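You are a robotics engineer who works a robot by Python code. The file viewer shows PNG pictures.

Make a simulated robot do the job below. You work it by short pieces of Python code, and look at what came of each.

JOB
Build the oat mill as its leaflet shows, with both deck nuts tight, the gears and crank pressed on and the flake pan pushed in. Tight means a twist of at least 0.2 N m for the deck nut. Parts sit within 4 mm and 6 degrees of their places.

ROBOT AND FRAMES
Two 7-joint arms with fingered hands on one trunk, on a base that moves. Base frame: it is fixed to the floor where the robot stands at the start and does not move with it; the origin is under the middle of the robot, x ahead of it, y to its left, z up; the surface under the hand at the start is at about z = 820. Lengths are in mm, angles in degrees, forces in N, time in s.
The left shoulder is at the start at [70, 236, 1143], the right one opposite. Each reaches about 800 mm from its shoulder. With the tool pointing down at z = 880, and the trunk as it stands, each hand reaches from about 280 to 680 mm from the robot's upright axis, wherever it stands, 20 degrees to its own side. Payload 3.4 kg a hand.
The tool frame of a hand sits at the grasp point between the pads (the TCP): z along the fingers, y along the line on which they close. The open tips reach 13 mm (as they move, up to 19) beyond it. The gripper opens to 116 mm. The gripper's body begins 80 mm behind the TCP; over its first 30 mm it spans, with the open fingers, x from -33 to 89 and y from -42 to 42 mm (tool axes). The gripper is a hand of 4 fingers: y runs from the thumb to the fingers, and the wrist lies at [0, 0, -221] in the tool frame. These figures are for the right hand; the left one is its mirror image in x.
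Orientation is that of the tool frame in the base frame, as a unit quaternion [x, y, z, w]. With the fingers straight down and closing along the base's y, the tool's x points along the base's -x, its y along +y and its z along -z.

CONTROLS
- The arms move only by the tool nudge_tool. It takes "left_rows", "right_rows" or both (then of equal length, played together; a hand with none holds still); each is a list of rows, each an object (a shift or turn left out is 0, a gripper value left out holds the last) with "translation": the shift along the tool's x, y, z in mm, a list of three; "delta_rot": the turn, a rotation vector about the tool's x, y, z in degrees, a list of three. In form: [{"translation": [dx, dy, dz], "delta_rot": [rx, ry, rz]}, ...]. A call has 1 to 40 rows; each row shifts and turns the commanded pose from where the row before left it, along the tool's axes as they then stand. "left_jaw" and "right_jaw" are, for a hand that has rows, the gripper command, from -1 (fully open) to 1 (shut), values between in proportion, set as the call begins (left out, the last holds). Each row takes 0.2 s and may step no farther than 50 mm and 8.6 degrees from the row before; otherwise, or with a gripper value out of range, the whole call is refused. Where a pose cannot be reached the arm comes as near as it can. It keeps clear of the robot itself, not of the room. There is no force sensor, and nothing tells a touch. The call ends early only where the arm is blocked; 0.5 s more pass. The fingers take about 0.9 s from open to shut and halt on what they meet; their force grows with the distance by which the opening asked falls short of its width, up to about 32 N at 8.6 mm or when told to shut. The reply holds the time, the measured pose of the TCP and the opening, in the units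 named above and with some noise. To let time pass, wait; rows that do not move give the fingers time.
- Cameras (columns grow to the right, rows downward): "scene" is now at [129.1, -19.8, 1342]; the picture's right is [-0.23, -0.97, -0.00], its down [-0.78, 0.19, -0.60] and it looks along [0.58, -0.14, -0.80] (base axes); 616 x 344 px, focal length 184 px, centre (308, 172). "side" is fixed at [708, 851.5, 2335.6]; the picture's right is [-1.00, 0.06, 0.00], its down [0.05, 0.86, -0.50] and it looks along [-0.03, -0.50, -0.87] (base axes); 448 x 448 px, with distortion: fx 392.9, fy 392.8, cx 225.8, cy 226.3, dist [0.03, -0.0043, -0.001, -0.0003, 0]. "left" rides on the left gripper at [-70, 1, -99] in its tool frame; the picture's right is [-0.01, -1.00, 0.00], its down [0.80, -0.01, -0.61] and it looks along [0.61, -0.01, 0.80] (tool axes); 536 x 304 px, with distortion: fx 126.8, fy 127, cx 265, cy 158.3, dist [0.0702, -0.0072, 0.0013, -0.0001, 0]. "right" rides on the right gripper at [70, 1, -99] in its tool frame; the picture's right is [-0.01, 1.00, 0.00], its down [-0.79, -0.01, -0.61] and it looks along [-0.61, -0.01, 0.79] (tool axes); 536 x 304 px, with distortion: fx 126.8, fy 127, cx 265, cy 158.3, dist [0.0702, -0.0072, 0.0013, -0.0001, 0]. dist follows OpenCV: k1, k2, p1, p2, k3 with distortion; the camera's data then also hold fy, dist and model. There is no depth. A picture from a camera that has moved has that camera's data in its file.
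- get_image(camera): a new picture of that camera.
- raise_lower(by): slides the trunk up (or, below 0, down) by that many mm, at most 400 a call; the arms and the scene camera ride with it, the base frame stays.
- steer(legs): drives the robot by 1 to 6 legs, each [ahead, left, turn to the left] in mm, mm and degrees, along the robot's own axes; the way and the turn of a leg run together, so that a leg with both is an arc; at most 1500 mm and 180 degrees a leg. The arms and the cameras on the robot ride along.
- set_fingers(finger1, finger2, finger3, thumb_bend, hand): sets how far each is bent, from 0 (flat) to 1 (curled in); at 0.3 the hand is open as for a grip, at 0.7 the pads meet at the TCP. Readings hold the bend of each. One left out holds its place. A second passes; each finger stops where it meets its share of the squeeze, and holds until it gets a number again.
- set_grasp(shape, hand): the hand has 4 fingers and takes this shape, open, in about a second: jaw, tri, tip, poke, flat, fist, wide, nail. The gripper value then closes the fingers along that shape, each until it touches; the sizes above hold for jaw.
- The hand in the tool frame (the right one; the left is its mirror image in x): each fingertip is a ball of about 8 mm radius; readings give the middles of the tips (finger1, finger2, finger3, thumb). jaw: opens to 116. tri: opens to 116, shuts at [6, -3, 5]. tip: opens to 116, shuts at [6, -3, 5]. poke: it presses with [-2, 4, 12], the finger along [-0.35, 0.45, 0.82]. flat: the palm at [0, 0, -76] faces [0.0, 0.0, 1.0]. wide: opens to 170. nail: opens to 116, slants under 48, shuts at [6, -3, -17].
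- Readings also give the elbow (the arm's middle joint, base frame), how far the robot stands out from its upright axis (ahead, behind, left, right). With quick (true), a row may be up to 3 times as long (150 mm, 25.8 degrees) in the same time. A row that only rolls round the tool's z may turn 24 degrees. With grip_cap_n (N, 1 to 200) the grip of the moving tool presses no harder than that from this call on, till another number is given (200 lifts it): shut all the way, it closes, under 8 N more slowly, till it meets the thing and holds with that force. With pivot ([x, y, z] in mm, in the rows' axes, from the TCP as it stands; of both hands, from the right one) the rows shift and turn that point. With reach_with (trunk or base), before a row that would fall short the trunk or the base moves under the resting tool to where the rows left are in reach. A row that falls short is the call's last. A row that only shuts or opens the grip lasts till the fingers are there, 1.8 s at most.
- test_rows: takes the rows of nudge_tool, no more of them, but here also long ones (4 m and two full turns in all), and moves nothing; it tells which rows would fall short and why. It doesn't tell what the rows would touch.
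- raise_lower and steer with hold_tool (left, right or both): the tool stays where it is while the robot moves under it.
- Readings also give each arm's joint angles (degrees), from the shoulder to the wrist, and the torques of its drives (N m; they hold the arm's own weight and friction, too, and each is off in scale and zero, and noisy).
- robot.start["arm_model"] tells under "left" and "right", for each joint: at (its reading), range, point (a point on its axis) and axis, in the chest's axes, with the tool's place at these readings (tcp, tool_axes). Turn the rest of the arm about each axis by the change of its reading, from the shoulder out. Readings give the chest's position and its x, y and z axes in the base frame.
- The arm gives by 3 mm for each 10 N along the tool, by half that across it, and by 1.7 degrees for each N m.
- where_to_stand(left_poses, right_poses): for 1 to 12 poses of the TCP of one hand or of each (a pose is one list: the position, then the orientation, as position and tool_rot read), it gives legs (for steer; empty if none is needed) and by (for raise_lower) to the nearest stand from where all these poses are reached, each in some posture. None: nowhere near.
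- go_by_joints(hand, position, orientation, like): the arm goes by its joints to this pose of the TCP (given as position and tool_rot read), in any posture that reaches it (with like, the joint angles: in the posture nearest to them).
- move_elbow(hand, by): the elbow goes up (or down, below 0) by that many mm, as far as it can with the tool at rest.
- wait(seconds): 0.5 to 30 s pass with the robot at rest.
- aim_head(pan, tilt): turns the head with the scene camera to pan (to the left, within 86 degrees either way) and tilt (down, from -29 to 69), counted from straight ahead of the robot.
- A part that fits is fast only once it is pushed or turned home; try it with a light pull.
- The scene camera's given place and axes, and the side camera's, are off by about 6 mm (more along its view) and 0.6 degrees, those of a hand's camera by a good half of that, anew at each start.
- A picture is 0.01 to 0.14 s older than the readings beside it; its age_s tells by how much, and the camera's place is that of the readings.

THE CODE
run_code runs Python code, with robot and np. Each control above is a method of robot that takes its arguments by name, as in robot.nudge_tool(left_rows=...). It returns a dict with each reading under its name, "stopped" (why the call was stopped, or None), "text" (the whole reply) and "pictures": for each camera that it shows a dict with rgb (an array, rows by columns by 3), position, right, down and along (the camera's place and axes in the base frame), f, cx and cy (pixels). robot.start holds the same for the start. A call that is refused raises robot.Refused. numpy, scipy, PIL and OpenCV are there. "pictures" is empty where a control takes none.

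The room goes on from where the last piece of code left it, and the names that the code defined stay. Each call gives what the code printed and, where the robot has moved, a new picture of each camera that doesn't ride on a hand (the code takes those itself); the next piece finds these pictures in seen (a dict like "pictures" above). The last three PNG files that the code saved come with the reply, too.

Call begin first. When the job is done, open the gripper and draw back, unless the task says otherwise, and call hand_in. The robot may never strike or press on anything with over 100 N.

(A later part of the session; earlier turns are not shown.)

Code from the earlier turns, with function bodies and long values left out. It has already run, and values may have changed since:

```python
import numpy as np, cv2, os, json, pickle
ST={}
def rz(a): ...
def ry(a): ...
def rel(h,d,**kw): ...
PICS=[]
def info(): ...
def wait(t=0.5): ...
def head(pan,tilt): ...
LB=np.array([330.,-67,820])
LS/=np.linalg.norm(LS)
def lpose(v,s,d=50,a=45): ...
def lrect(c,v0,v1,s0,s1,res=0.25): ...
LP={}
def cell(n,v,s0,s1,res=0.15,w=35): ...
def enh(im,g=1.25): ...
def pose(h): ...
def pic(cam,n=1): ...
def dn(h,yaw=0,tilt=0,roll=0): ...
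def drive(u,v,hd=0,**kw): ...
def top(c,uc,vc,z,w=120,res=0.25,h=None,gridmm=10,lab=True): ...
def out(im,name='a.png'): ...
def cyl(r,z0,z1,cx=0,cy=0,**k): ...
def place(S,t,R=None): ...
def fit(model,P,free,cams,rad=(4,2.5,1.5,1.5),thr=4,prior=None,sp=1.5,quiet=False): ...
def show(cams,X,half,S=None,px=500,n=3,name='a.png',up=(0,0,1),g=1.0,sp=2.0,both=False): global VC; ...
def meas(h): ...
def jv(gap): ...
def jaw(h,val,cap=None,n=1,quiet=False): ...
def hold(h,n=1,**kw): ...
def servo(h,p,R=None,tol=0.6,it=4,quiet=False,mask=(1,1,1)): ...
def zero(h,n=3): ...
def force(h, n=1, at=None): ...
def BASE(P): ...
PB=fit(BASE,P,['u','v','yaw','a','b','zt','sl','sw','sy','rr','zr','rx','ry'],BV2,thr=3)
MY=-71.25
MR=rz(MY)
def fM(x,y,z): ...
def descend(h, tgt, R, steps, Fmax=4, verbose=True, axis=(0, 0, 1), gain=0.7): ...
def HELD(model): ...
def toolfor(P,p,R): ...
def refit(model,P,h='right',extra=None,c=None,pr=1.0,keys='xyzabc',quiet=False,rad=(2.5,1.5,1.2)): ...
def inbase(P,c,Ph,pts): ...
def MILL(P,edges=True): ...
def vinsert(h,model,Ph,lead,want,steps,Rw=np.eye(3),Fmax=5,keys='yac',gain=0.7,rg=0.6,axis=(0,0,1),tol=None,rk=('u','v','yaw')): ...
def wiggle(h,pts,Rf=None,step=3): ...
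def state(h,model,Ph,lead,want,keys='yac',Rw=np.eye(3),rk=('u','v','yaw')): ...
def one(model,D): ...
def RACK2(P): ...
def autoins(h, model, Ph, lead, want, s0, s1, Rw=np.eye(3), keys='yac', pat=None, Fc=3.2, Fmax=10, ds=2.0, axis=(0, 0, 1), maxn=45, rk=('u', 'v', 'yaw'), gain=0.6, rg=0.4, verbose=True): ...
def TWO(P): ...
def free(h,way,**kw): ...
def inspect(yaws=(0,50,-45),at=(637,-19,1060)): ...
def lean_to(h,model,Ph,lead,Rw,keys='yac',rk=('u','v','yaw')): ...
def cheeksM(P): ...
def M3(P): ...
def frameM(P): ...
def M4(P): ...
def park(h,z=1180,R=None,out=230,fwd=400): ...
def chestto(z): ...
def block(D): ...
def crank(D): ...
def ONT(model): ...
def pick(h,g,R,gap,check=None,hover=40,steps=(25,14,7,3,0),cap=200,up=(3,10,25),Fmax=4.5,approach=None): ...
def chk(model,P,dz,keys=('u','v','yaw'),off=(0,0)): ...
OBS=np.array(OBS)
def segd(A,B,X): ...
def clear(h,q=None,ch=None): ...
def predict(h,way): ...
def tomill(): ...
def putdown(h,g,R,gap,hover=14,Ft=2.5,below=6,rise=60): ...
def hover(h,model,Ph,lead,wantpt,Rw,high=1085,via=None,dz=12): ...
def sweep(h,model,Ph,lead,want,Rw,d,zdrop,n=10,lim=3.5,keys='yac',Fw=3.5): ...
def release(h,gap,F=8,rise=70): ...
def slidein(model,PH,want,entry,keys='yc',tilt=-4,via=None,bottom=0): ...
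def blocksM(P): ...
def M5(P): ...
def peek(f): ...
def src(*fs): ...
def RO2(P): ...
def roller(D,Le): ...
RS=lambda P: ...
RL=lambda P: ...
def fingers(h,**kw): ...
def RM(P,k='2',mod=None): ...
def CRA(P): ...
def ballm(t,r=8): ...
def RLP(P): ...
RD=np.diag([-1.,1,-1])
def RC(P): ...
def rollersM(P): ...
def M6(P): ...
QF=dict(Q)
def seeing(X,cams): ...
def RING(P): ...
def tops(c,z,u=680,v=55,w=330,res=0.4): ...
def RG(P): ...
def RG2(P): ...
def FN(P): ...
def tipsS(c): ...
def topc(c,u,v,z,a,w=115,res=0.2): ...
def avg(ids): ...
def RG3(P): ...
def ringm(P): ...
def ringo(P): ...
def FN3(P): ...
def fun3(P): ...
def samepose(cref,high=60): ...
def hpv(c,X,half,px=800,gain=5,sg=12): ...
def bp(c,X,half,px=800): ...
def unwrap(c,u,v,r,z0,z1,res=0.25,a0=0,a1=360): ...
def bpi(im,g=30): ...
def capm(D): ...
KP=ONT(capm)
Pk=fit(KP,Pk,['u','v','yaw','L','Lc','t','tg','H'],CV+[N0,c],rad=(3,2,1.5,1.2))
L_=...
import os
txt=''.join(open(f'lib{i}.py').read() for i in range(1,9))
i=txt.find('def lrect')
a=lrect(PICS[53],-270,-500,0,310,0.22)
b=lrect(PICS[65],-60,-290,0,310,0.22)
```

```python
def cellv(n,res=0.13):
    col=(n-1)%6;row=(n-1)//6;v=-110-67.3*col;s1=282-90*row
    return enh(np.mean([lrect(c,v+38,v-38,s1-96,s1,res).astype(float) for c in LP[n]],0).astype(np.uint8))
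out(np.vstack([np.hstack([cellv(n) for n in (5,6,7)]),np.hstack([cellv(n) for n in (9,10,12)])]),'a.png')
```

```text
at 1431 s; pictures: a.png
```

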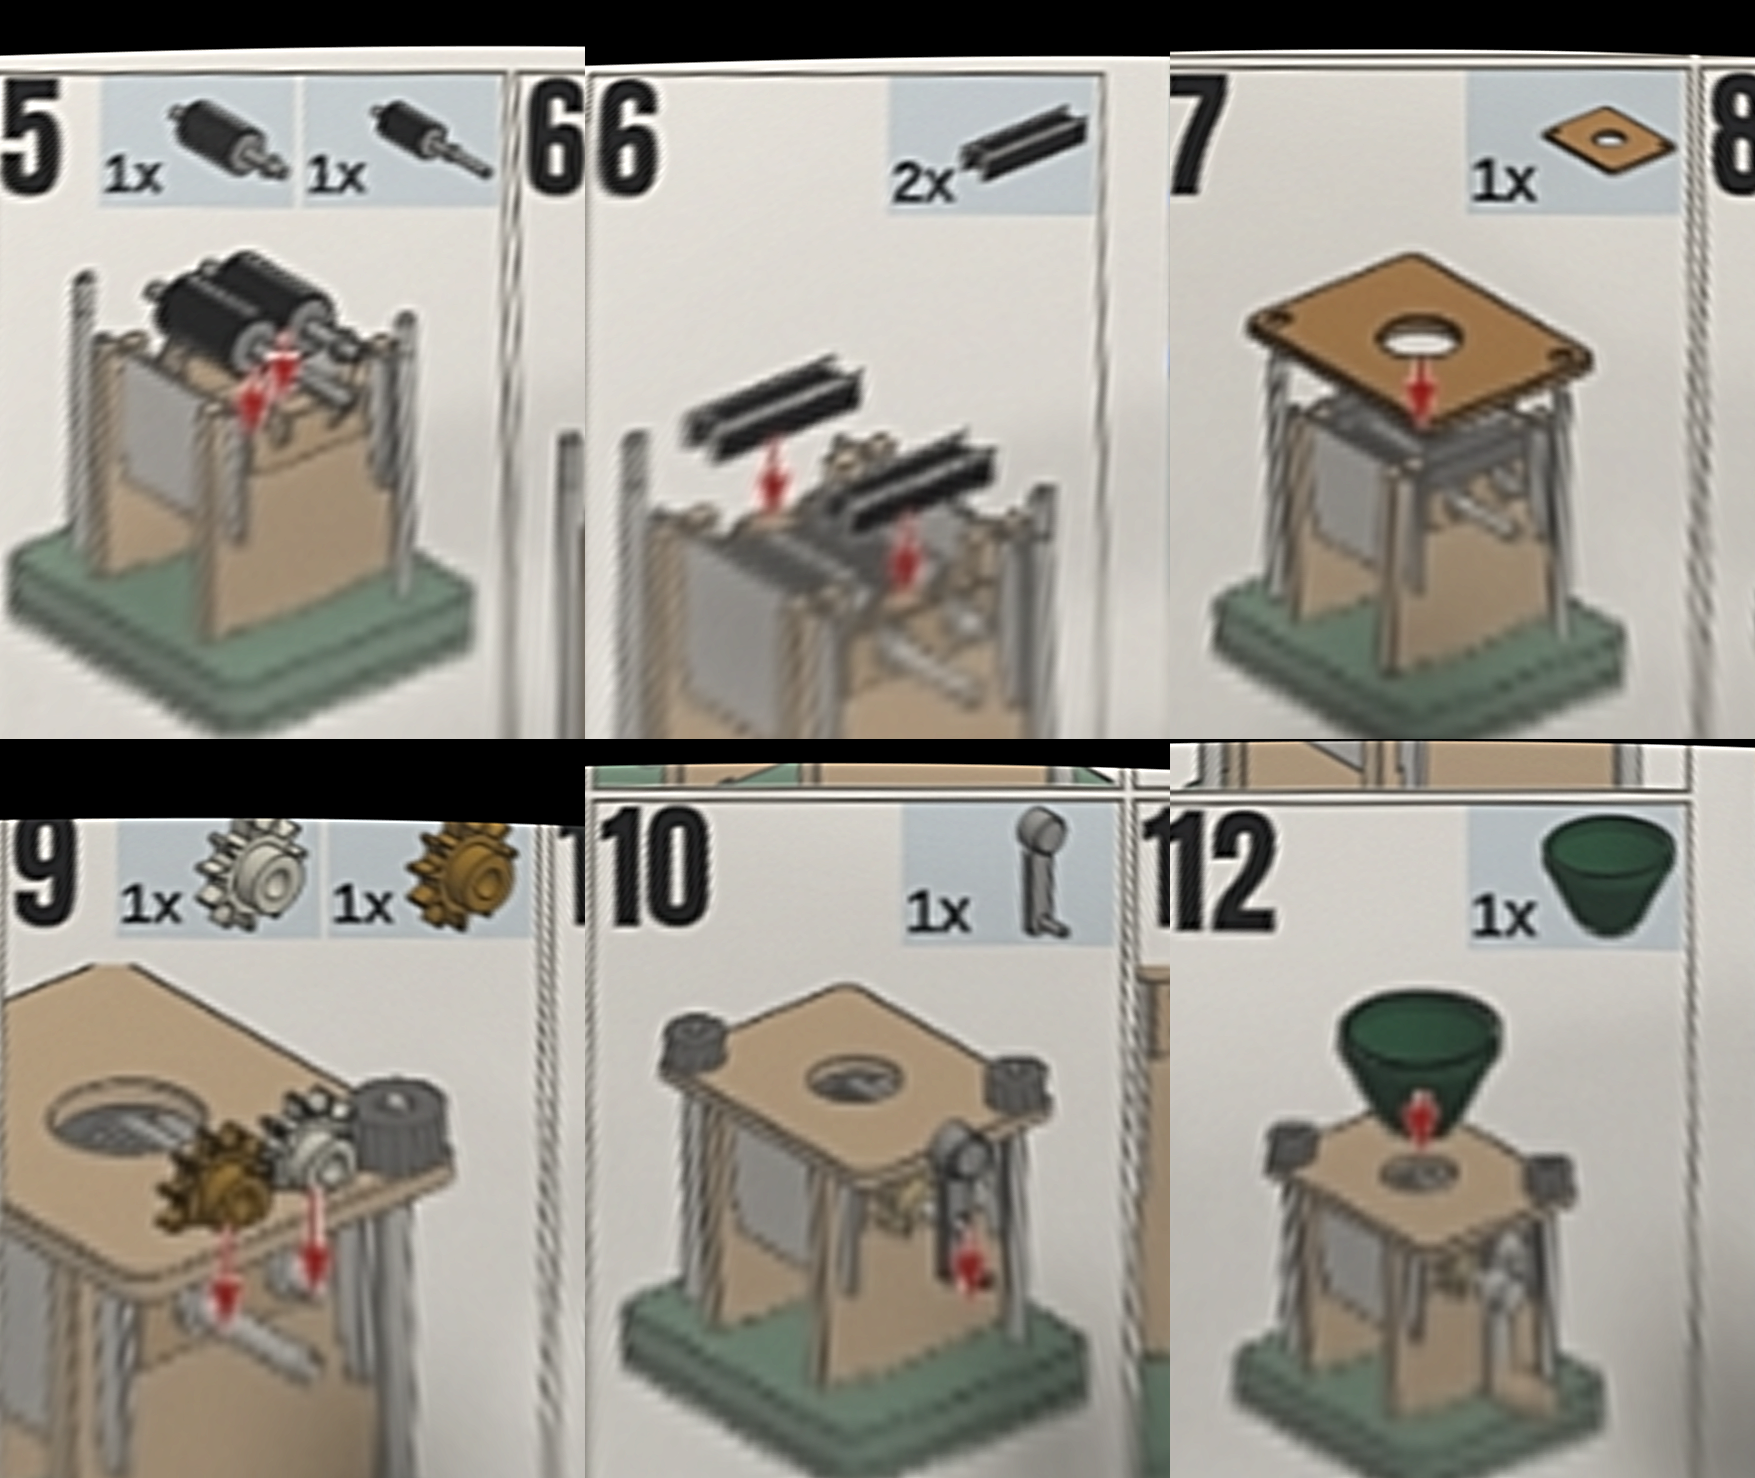

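```python
DK=dict(L=32.5,Lc=27.3,t=8.5,tg=5.75,H=14.2)
Pk.update(DK);Pk['z']=820.6
R=dn('right',Pk['yaw']);g=np.array([Pk['u'],Pk['v'],837.3])
jaw('right',jv(32),cap=200,n=3,quiet=True)
free('right',[(g+[0,0,55],R)]);servo('right',g+[0,0,32],R,tol=1.0);c=pic('right',2)
Q=fit(KP,Pk,['u','v','yaw'],[c],rad=(3,2,1.5),prior=dict(yaw=1))
g[:2]=(g[:2]+[Q['u'],Q['v']])/2;zero('right')
print(descend('right',g,R,[20,10,5,2,0],Fmax=4.5))
m=servo('right',g,R,tol=0.6,it=3);print(force('right'))
jaw('right',jv(23),cap=200,n=2,quiet=True);jaw('right',1,cap=7,n=3);jaw('right',1,cap=25,n=2);print(force('right'))
m=meas('right');print(descend('right',m[0],R,[3,10,25],Fmax=8,verbose=False))
KH=HELD(capm);PH=dict(DK,x=0,y=0,z=m[0][2]-820.6,a=0,b=0,c=0,R0=RD)
c=pic('right',2);PH=refit(KH,PH,c=c,keys='xyzabc')
show([c],c['tcp'][0]+[0,0,-8],50,place(KH(PH),*c['tcp']),px=700,n=1,g=1.6,both=True)
```

```text
servo right [771.  -28.8 870. ] e [ 0.2  0.5 -0.7] [ 0.1 -0.   0.1] n 1
fit u=771.2(0.3) v=-29.0(0.2) yaw=-5.4(0.3) n 194 med 0.18
 s 20 e [ 0.6  0.6 20.6] F [-0.7 -0.5  2.8]
 s 10 e [-1.4  0.8  9.1] F [-0.2 -0.4  2. ]
 s 5 e [-0.8  1.3  5.6] F [-0.3 -0.6  2.3]
 s 2 e [-0.8 -1.5  2.9] F [-0.3 -0.3  2.8]
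 s 0 e [-0.7  1.1 -1. ] F [-0.5 -0.4  2.4]
True
servo right [770.8 -29.  838.1] e [ 0.4  0.3 -0.8] [0.2 0.2 0.1] n 3
[ 0.   0.3 -0.1]
right jaw 1 gap 15.5 tips [[18.5, 14.7, 3.8], [-18.9, 14.7, 4.0], [-18.7, -14.1, 4.1], [18.5, -13.7, 4.0]]
right jaw 1 gap 15.4 tips [[19.1, 13.8, 3.7], [-19.5, 14.1, 3.8], [-18.5, -13.2, 3.1], [18.5, -12.7, 3.7]]
[-0.1 -0.1  0.5]
True
fit x=-0.0(0.5) y=0.6(0.4) z=17.6(0.7) a=1.7(2.0) b=0.3(1.1) c=0.7(0.4) n 123 med 0.15
at 1447 s; pictures: scene, side, a.png
```

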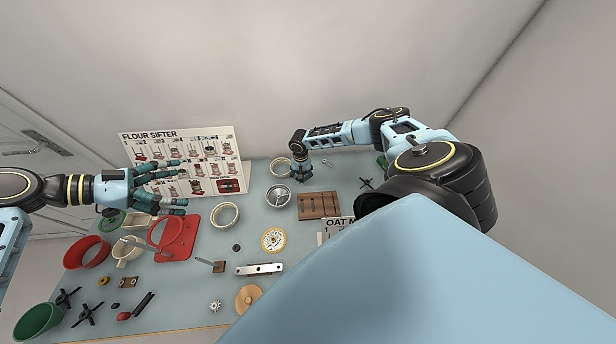

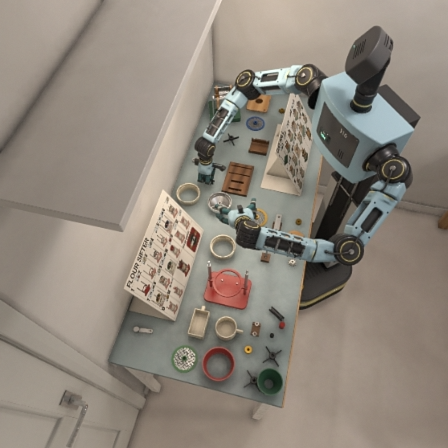

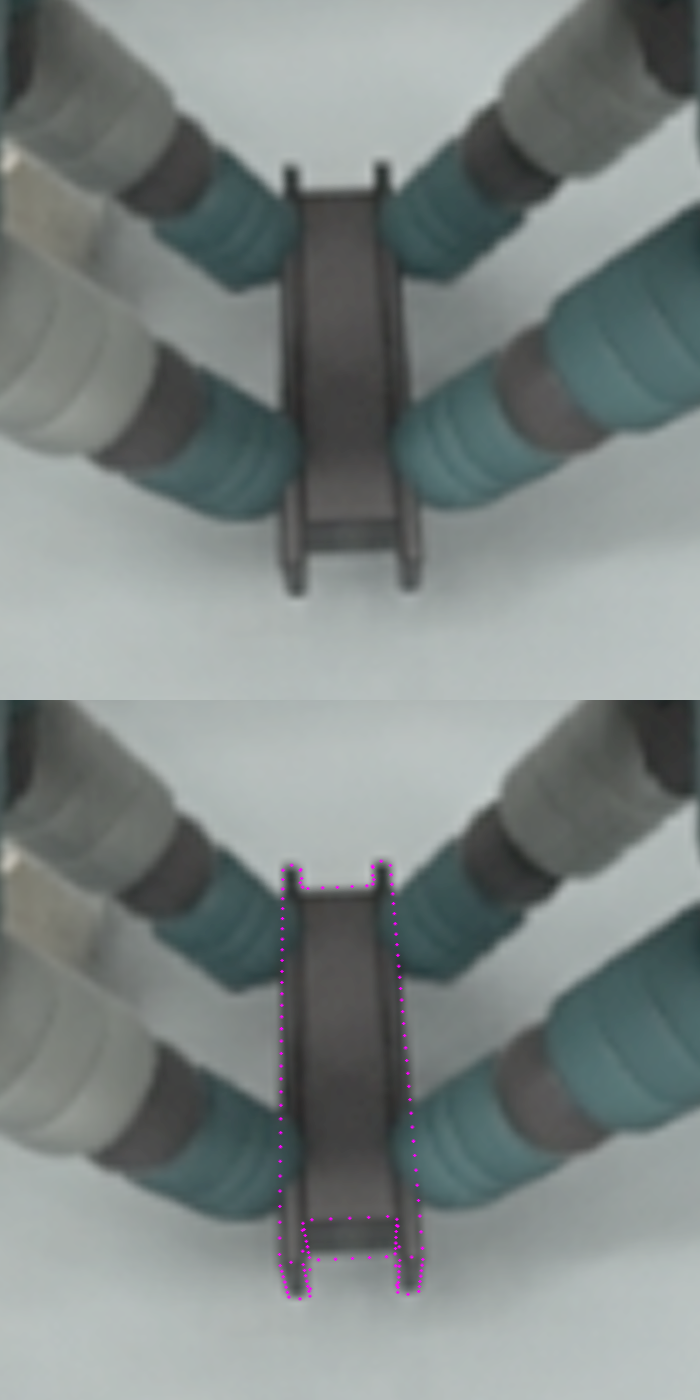

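```python
g=m[0].copy()
descend('right',g,R,[8,3,0.5],Fmax=6,verbose=False)
jaw('right',jv(24),cap=200,n=2,quiet=True)
c=pic('right',2);Q=fit(KP,Pk,['u','v','yaw'],[c],rad=(3,2,1.5),prior=dict(yaw=1))
g=np.array([Q['u']*0.5+Pk['u']*0.5,Q['v'],835.6]);rel('right',(0,0,1.5),tol=15);zero('right')
descend('right',g,R,[2,0],Fmax=6)
m=servo('right',g,R,tol=0.6,it=3);print(force('right'))
jaw('right',1,cap=7,n=3);jaw('right',1,cap=25,n=2);print(force('right'))
m=meas('right');print(descend('right',m[0],R,[3,10,25],Fmax=8,verbose=False))
PH=dict(DK,x=0,y=0,z=m[0][2]-820.6,a=0,b=0,c=0,R0=RD);print(PH['z'])
c=pic('right',2);PH=refit(KH,PH,c=c,keys='xyzabc')
show([c],c['tcp'][0]+[0,0,-8],50,place(KH(PH),*c['tcp']),px=700,n=1,g=1.6)
```

```text
fit u=770.7(0.3) v=-28.3(0.1) yaw=-6.6(0.3) n 173 med 0.24
 s 2 e [-0.1  0.6  3.6] F [-0.2 -0.   0.6]
 s 0 e [ 0.3 -0.5 -0.1] F [-0.  -0.1  1.8]
servo right [771.5 -29.2 835.1] e [-0.6  0.9  0.5] [-0.  -0.2  0.1] n 3
[-0.1 -0.2  0.6]
right jaw 1 gap 14.8 tips [[19.1, 16.1, 4.2], [-18.8, 15.2, 4.0], [-19.0, -13.3, 4.5], [18.7, -13.2, 4.3]]
right jaw 1 gap 14.9 tips [[18.7, 15.3, 4.4], [-18.8, 15.2, 4.0], [-18.8, -12.3, 4.0], [19.4, -11.7, 2.3]]
[ 0.  -0.2  0.5]
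True
14.79787034225842
fit x=-0.1(0.7) y=1.7(0.2) z=15.7(1.2) a=-0.1(1.0) b=0.2(1.1) c=0.2(0.4) n 122 med 0.22
at 1460 s; pictures: scene, side, a.png
```

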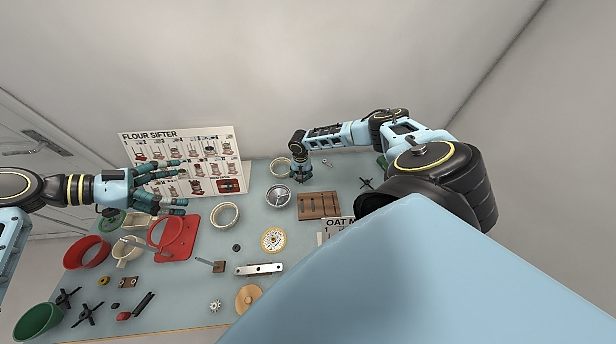

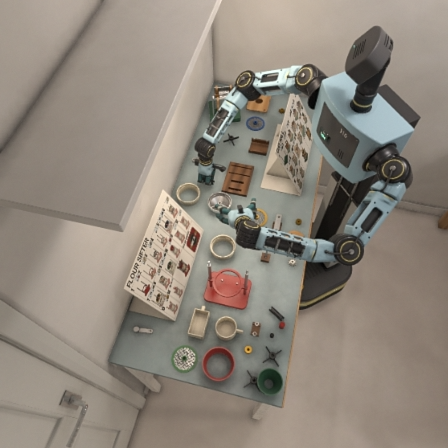

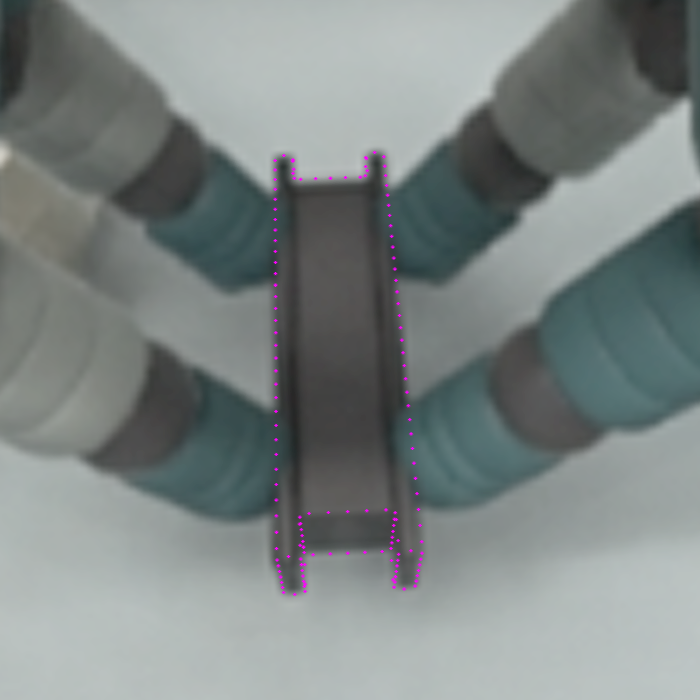

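```python
way=[(pose('right')[0]+[0,0,90],None),([700,-70,1060],dn('right',-20))];predict('right',way);free('right',way)
drive(197,-216,40);info()
PH['z']=15.2;PH['x']=-0.1
want=np.array([-0.3,35.6,96.0]);Rl=ry(-4)
via=[([720,-300,1070],dn('right',-45))]
tg,Rt=toolfor(PH,fM(*(want+[0.9,0,22.3])),MR@Rl);predict('right',via+[(tg,Rt)])
hover('right',KH,PH,(0,0,0),want+[0.9,0,24],Rl,high=1060,via=via)
e,F,PH,c=state('right',KH,PH,(0,0,0),want,keys='yc',Rw=Rl)
show([c],fM(0,35,110),65,MILL(PB)+place(KH(PH),*c['tcp']),px=800,n=1,both=True,g=1.3)
```

```text
predict True [ 53.  85. -68. 122.  79. -79.   8.] {'up': 163, 'el': 161, 'fore': 185, 'hand': 181, 'cam': 151, 'wall': 212}
base [ 194.7 -213.1   40.5]
base [ 194.7 -213.1   40.5] chest z 1364.6 travel [-872.0, 68.0] t 1464.7
left [ 572.7  116.8 1163.6] z [0.324, -0.742, -0.587] x [0.251, -0.531, 0.81] elbow [ 199.9  237.1 1246.8] q [58.2, 27.4, -52.4, 76.7, 107.6, -81.8, -157.8] gap 116.2 jaw
right [ 705.2 -241.6 1061.3] z [-0.004, 0.002, -1.0] x [-0.942, 0.336, 0.004] elbow [ 614.6 -526.2 1342.3] q [50.6, 85.3, -65.4, 122.6, 79.6, -79.2, 7.6] gap 14.7 jaw
predict True [ 43.  96. -78.  83.  95. -57.   9.] {'up': 218, 'el': 232, 'fore': 251, 'hand': 195, 'cam': 167, 'wall': 87}
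 e [ 2.5  0.2 24.7] rot [-0.  -0.2 -0. ] F [ 0.   0.1 -0.3] cmd-meas [0.6 0.5 1.4]
at 1472 s; pictures: scene, side, a.png
```

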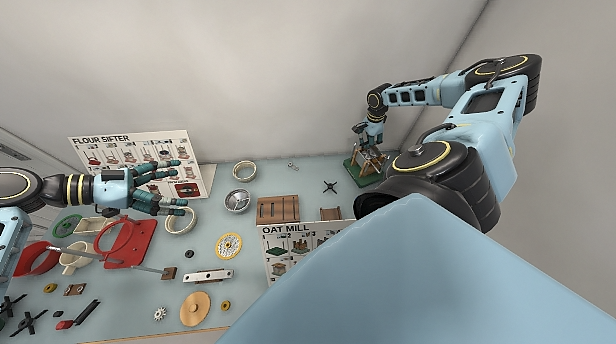

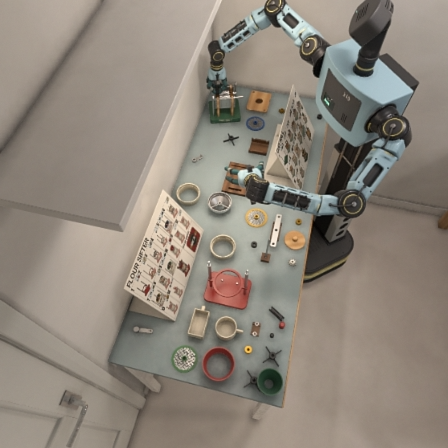

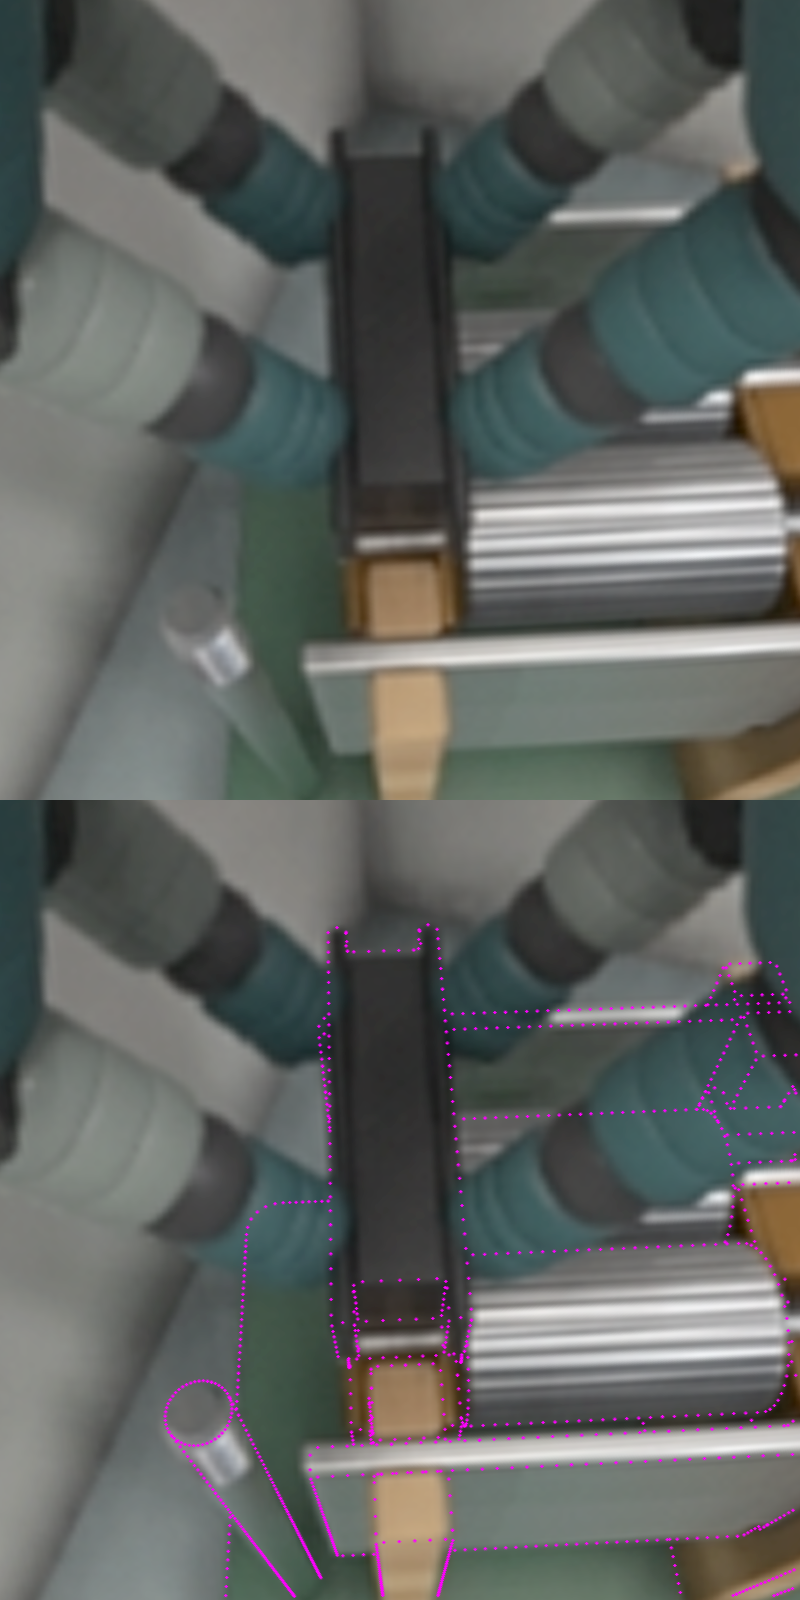

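```python
def slidein2(model,PH,want,entry,keys='yc',tilt=-4):
    lead=(0,0,0);Rl=ry(tilt);want=np.array(want,float);sg=-np.sign(tilt);o=[0.9*sg,0,0]
    ok,PH,c,P=vinsert('right',model,PH,lead,want+o,[entry+5],tol=0.5,Rw=Rl,keys=keys)
    ok,PH,c,P=vinsert('right',model,PH,lead,want+o,[entry+2.5,entry+1,entry-0.5,entry-2,entry-3.2,entry-4.2],Rw=Rl,Fmax=2.8,keys=keys)
    ok,PH,c=sweep('right',model,PH,lead,want,Rl,(-0.6*sg,0,0),entry-3.6,keys=keys,lim=2.5)
    if not ok: return False,PH,c
    wiggle('right',[(-0.4*sg,0,0)]);PH=lean_to('right',model,PH,lead,np.eye(3),keys=keys)
    st=[s for s in(8.5,7,5.5,4,2.5,1,0,-1) if s<entry-5]
    ok,PH,c,P=vinsert('right',model,PH,lead,want,st,gain=0.5,rg=0.3,Fmax=4.0,keys=keys)
    return True,PH,c
ok,PH,c=slidein2(KH,PH,want,14.3);print(ok,PH)
show([c],fM(0,35,105),55,None,px=800,n=1,g=1.3)
```

```text
s 19.3 e [ 0.9 -0.2 20.7] rot [ 0.1  0.2 -0.1] F [-0.2 -0.5  1.6]
 s 19.3 e [ 0.5 -0.4 17.4] rot [ 0.1  0.3 -0. ] F [-0.  -0.1  0.8]
 s 19.3 e [-0.4 -0.6 20.6] rot [-0.1 -0.1 -0. ] F [ 0.6  0.1 -0. ]
 s 19.3 e [-0.5 -0.  18.3] rot [-0.2 -0.2 -0.2] F [-0.1 -0.2  1.2]
 s 16.8 e [ 0.5  0.1 16. ] rot [-0.1 -0.1 -0.2] F [-0.3 -0.4  1.2]
 s 15.3 e [-0.3  0.6 17.1] rot [ 0.5  0.1 -0.6] F [ 0.2  0.1 -0.2]
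 s 13.8 e [ 0.  -0.6 14.3] rot [-0.2  0.4  0.3] F [ 0.3 -0.   1.3]
 s 12.3 e [-0.2 -0.2 11.8] rot [ 0.1 -0.2  0.6] F [-0.2 -0.4  1.1]
 s 11.100000000000001 e [-0.1 -0.4 10.8] rot [-0.1 -0.2  0.6] F [ 0.2  0.2 -0.2]
 s 10.100000000000001 e [ 0.2 -0.3 10.4] rot [-0.1  0.3  0.7] F [ 0.1  0.6 -0.8]
 e [ 1.1 -0.3 10.4] rot [-0.1  0.3  0.8] F [ 0.1  0.6 -0.8] cmd-meas [0.2 2.  0.8]
 s 8.5 e [ 0.3 -0.1  9.6] rot [ 0.1 -0.2  0.7] F [ 0.8 -0.5  2. ]
 s 7 e [ 0.3 -0.8  6.2] rot [-0.  -0.2  0.6] F [ 0.7 -0.   1.3]
 s 5.5 e [ 0.2 -0.9  6.2] rot [-0.  -0.2  0.3] F [ 1.9 -0.5  1.9]
 s 4 e [0.1 0.3 6.1] rot [-0.   0.1  2. ] F [ 3.1 -1.8  9.9]
 force stop
True {'L': 32.5, 'Lc': 27.3, 't': 8.5, 'tg': 5.75, 'H': 14.2, 'x': -0.1, 'y': 1.1206233786728856, 'z': 15.2, 'a': -0.10536626568688179, 'b': 0.1839608511947362, 'c': -3.4057108987710123, 'R0': array([[-1.,  0.,  0.],
       [ 0.,  1.,  0.],
       [ 0.,  0., -1.]])}
at 1483 s; pictures: scene, side, a.png
```

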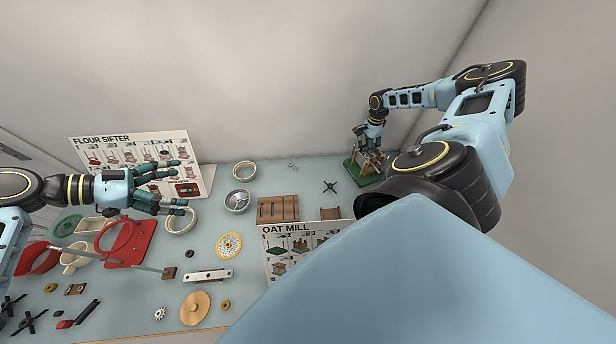

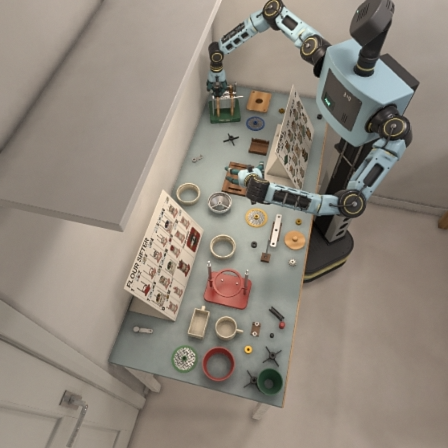

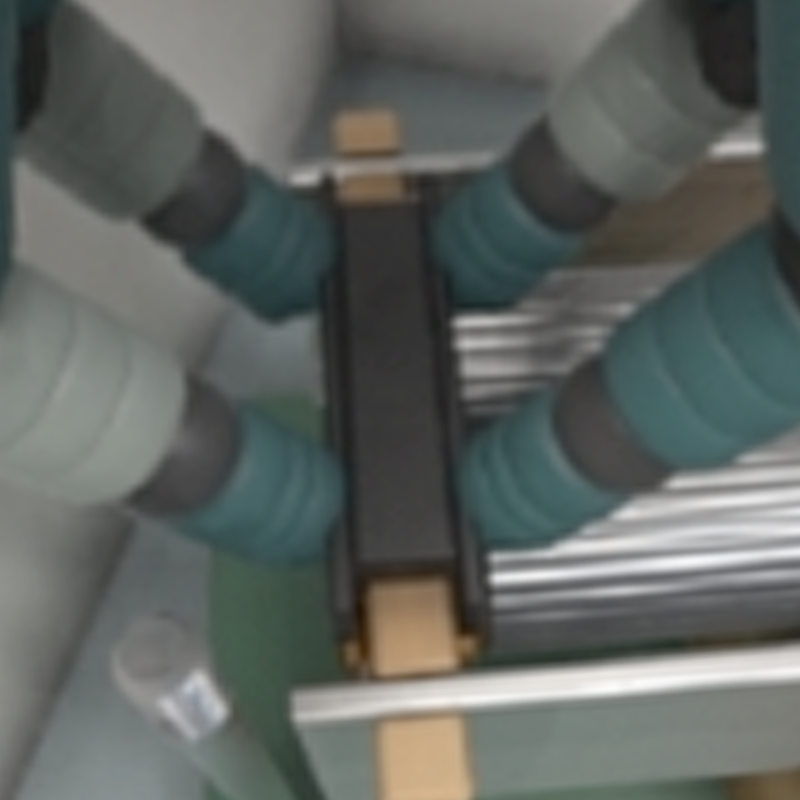

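```python
wiggle('right',[(-0.4,0.3,3.0)]);print(force('right')@MR)
jaw('right',jv(25),cap=200,n=2)
m=meas('right');descend('right',m[0],m[1],[6,16,32],Fmax=8,verbose=False);jaw('right',jv(70),n=2,quiet=True)
c=pic('right',3)
def capsM(P,ks=('1',)): return sum([place(capm(DK),(P['x'+k],P['y'+k],P['zc'+k]),ry(P['tc'+k])) for k in ks],[])
QF.update(zc1=96,tc1=0,zc2=96,tc2=0)
def M7(P): return BASE(P)+place(frameM(P)+blocksM(P)+rollersM(P)+capsM(P),(P['u'],P['v'],P['zt']),rz(P['yaw']))
Q=fit(M7,QF,['u','v','yaw','zc1','tc1'],[c],rad=(3,2,1.2),thr=3,sp=2)
show([c],fM(0,25,105),60,M7(Q),px=800,n=1,g=1.3,both=True)
```

```text
[ 3.3 -1.9  3.7]
right jaw 0.57 gap 24.1 tips [[19.0, 17.0, 2.9], [-19.7, 17.0, 2.1], [-18.8, -17.7, 4.5], [17.9, -17.5, 3.8]]
fit u=804.7(0.1) v=-498.9(0.1) yaw=-71.0(0.1) zc1=99.1(2.2) tc1=8.5(6.2) n 1524 med 0.24
at 1488 s; pictures: scene, side, a.png
```

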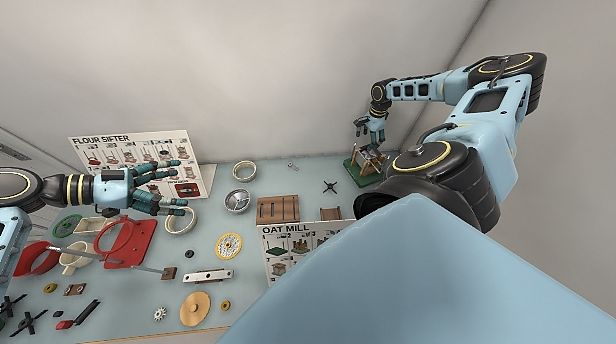

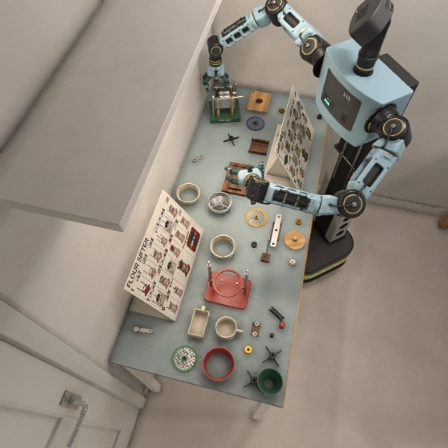

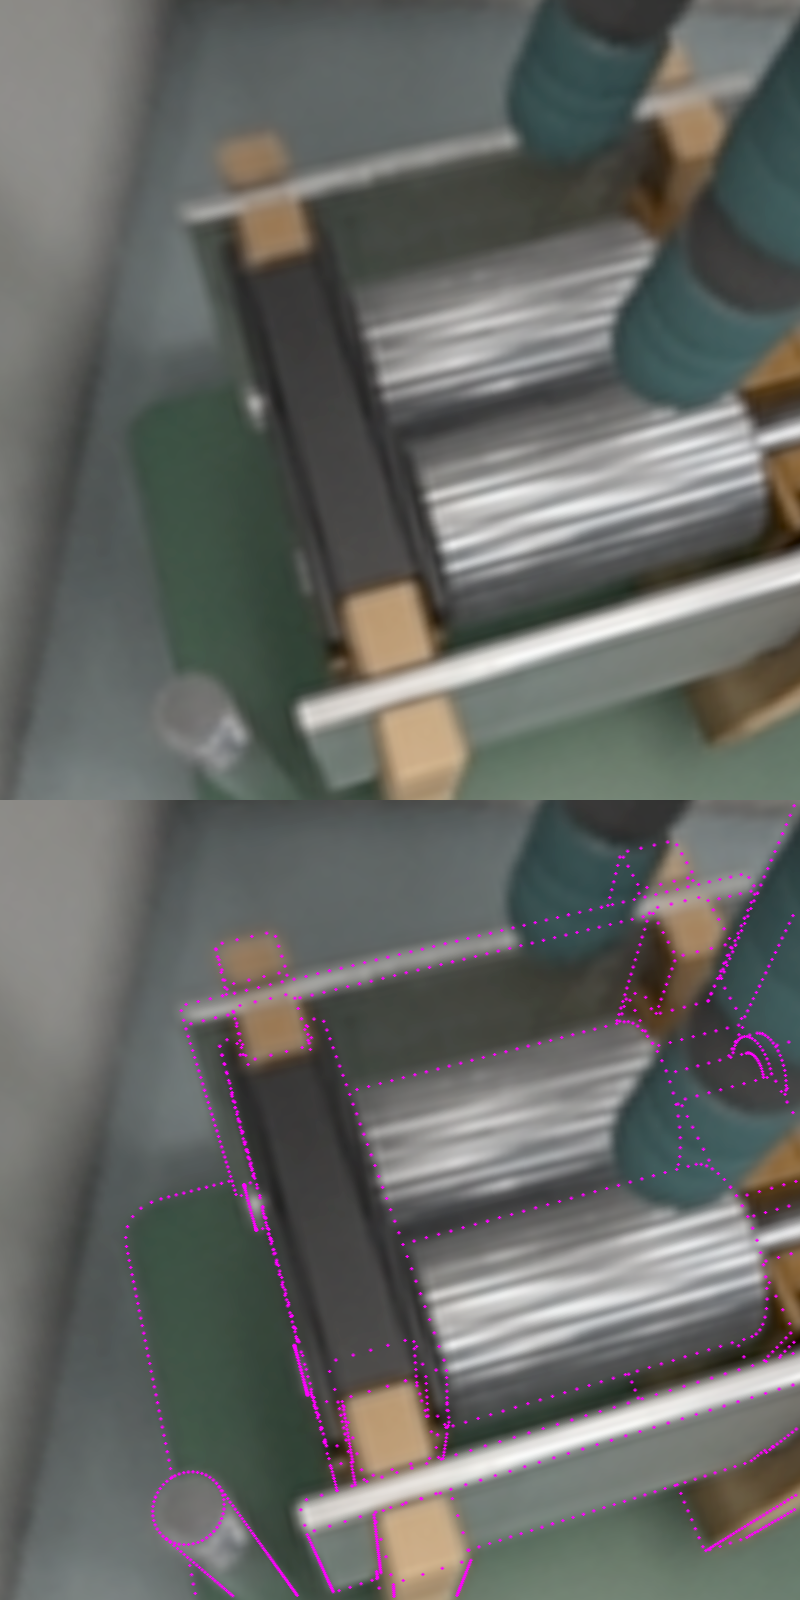

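```python
free('right',[(fM(0,10,175),dn('right',MY+30)),(fM(0,-10,165),dn('right',MY+90))],jaw=-1);wait();c2=pic('right',3)
Q=fit(M7,QF,['u','v','yaw','zc1','tc1','x1','x2','y1','y2'],[c,c2],rad=(2,1.5,1.2),thr=3,sp=2)
show([c2],fM(0,25,105),60,M7(Q),px=800,n=1,g=1.3,both=True)
```

```text
fit u=804.0(0.1) v=-498.8(0.1) yaw=-71.3(0.1) zc1=93.1(0.4) tc1=-0.4(1.2) x1=-0.4(0.2) x2=0.2(0.2) y1=36.3(0.2) y2=-36.4(0.2) n 3074 med 0.26
at 1492 s; pictures: scene, side, a.png
```

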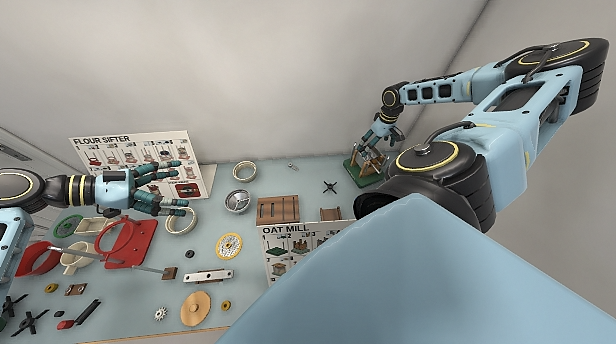

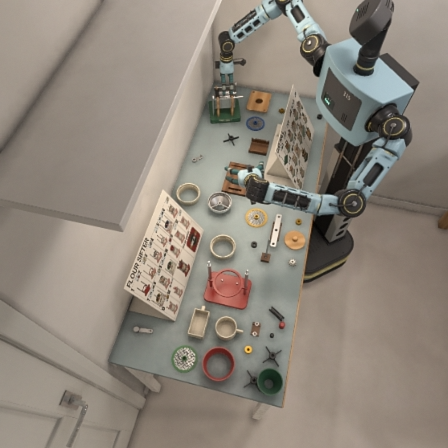

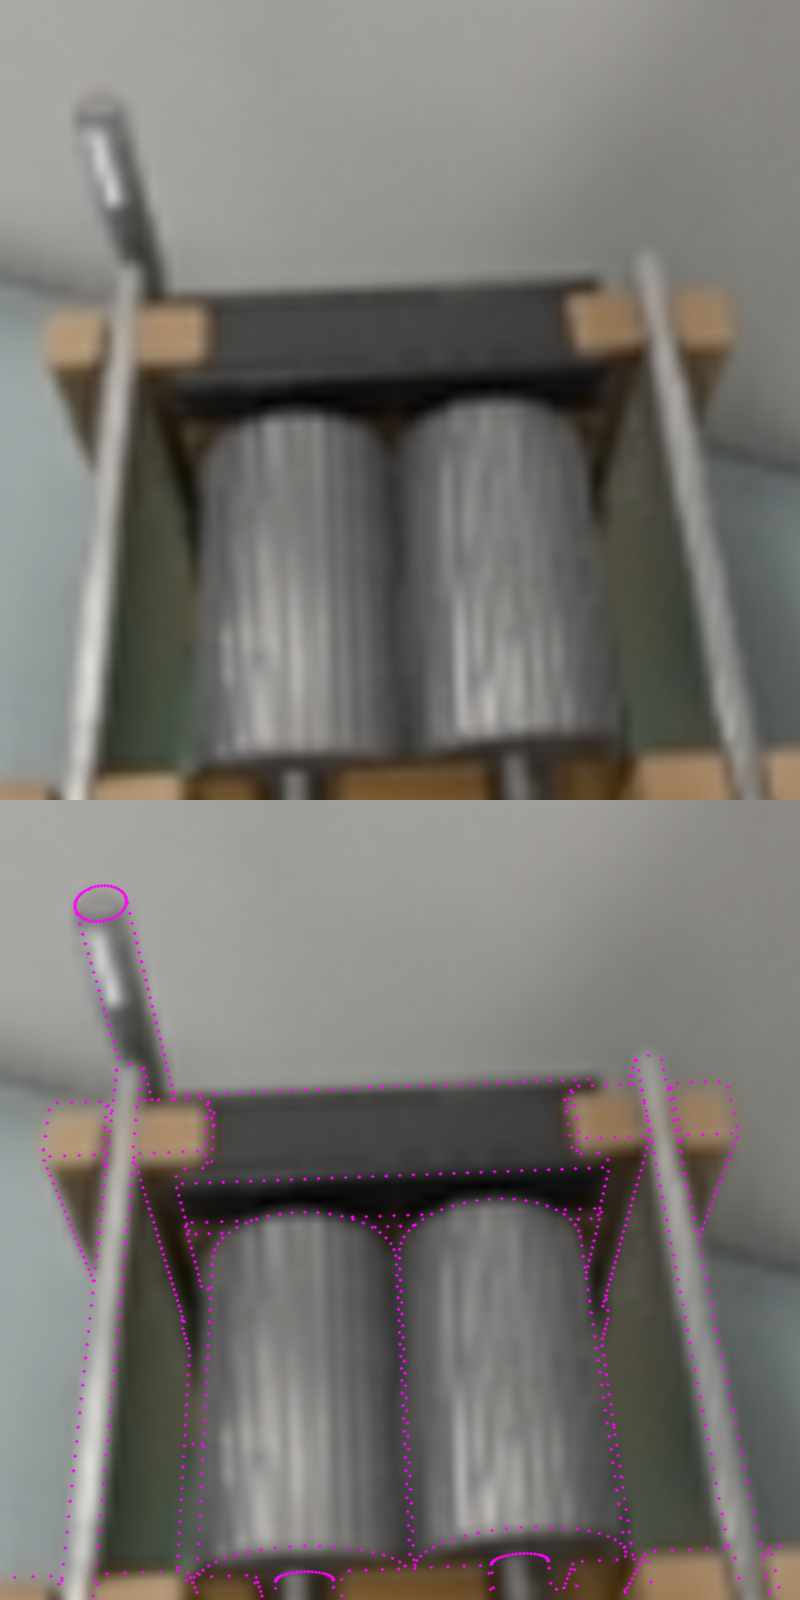

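```python
QF.update(zc1=95.3,tc1=0,y1=35.9,y2=-36.2,x1=-0.3,x2=0)
STATIC=frameM(QF)+blocksM(QF)+rollersM(QF)+capsM(QF)
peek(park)
way=[(fM(-20,-10,260),dn('right',MY+90)),([680,-330,1180],dn('right',20))];predict('right',way);free('right',way)
park('right',1200);park('left',1200);info()
drive(60,-150,40);drive(40,270,40);head(0,55);info()
```

```text
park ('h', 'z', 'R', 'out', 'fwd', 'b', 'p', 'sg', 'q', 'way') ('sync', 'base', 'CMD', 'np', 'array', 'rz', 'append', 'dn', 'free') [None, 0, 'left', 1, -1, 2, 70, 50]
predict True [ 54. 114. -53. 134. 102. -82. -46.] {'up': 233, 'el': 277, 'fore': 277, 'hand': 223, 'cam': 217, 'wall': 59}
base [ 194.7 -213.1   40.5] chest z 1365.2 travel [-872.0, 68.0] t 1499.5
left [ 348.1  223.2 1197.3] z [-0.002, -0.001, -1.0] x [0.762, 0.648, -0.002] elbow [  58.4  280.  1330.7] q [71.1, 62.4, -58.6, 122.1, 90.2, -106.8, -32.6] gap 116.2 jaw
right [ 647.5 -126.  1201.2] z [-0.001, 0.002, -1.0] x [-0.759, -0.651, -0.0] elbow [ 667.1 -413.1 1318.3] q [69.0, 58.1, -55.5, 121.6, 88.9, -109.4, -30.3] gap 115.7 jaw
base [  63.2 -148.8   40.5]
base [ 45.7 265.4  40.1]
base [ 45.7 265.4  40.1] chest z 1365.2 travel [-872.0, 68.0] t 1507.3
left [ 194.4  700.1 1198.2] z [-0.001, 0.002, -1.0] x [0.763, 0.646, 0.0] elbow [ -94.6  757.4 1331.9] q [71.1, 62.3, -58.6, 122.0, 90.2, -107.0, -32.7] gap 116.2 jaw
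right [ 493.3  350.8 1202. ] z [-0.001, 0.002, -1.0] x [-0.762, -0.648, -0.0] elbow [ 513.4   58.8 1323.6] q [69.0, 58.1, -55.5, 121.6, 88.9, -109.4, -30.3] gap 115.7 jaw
at 1507 s; pictures: scene, side
```

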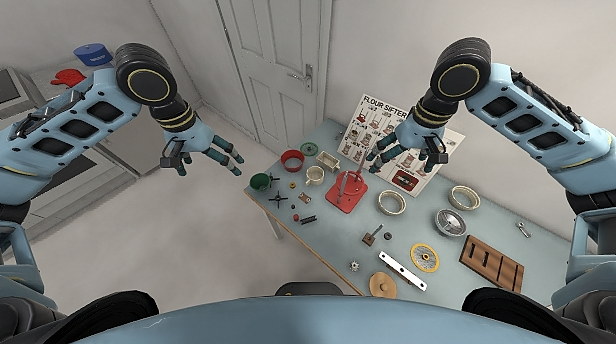

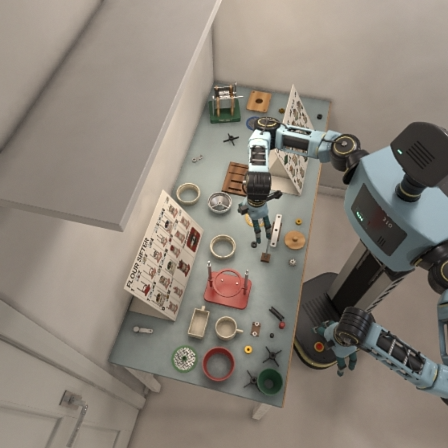

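```python
print(OBS.shape,OBS.min(0),OBS.max(0))
def post(u,v,top_): return np.array([[u,v,z] for z in np.arange(830,top_+1,12)]+[[u,v,top_]])
SL=np.array([[724+141*s,v,820+267*s] for s in np.linspace(0,1,12) for v in np.linspace(215,635,22)])
OBS=np.vstack([OBS,post(484,463,1057),post(622,465,1057),post(432,288,990),SL])
way=[([350,505,1200],dn('right',30)),([345,513,960],dn('right',30))];predict('right',way);free('right',way);wait();print(clear('right'),ST['right_joint angles'])
c1=pic('right',3)
out(top(c1,350,520,832,200,0.22,200,20),'a.png')
```

```text
(412, 3) [ 328. -492.  820.] [ 865.  635. 1088.]
predict True [ 57.  17. -86.  93.  58. -85.  -3.] {'up': 181, 'el': 166, 'fore': 130, 'hand': 99, 'cam': 184, 'wall': 332}
{'up': 210, 'el': 195, 'fore': 135, 'hand': 102, 'cam': 187, 'wall': 381} [66.2, 17.5, -96.1, 94.4, 65.9, -79.0, 0.3]
at 1512 s; pictures: scene, side, a.png
```

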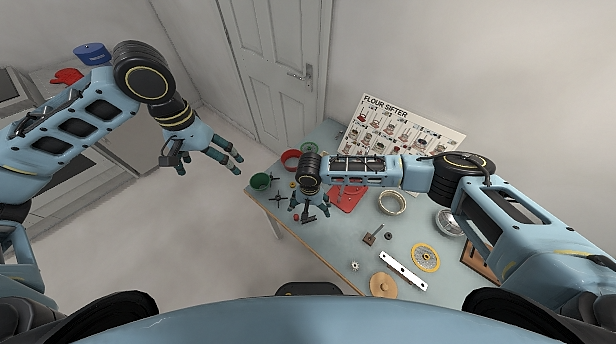

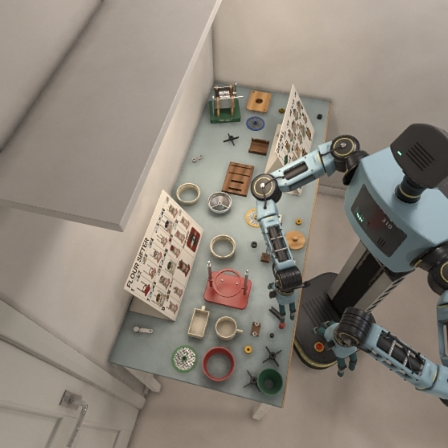

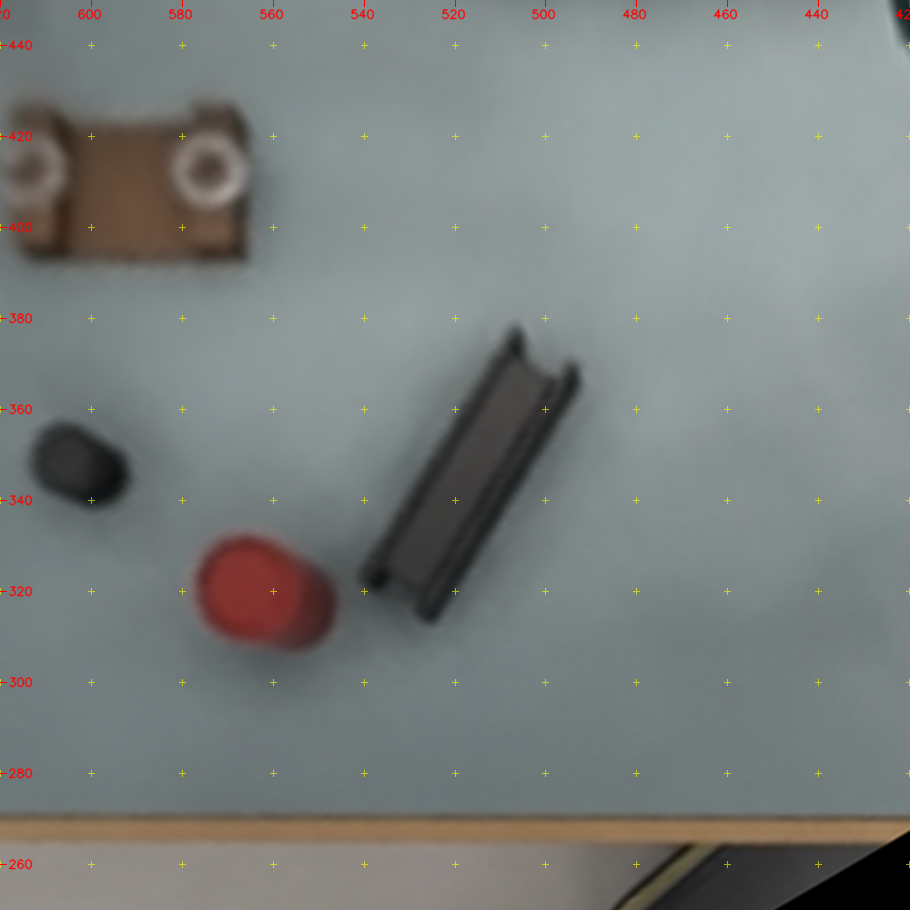

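```python
R=dn('right',-32)
free('right',[([345,517,960],R)],jaw=jv(28),cap=200);hold('right',3)
free('right',[([345,517,900],R)],step=20);wait();c2=pic('right',3)
def KNOB(P): return [cyl(P['kr'],820.6,P['kz'],P['ku'],P['kv'])]
Pk2=fit(lambda P:KP(P)+KNOB(P),dict(Pk,u=345,v=517,yaw=-32,kr=11,kz=848,ku=319,kv=560),['u','v','yaw','ku','kv','kz','kr'],[c1,c2],rad=(4,2.5,1.5))
print((rz(-Pk2['yaw'])@[Pk2['ku']-Pk2['u'],Pk2['kv']-Pk2['v'],0]).round(1))
show([c1,c2],[338,530,830],60,KP(Pk2)+KNOB(Pk2),px=700,n=2,g=1.3)
```

```text
fit u=345.9(0.3) v=517.2(0.2) yaw=-31.9(0.5) ku=318.8(0.3) kv=560.2(0.2) kz=846.5(1.4) kr=10.7(0.2) n 552 med 0.15
[-45.7  22.2   0. ]
at 1517 s; pictures: scene, side, a.png
```

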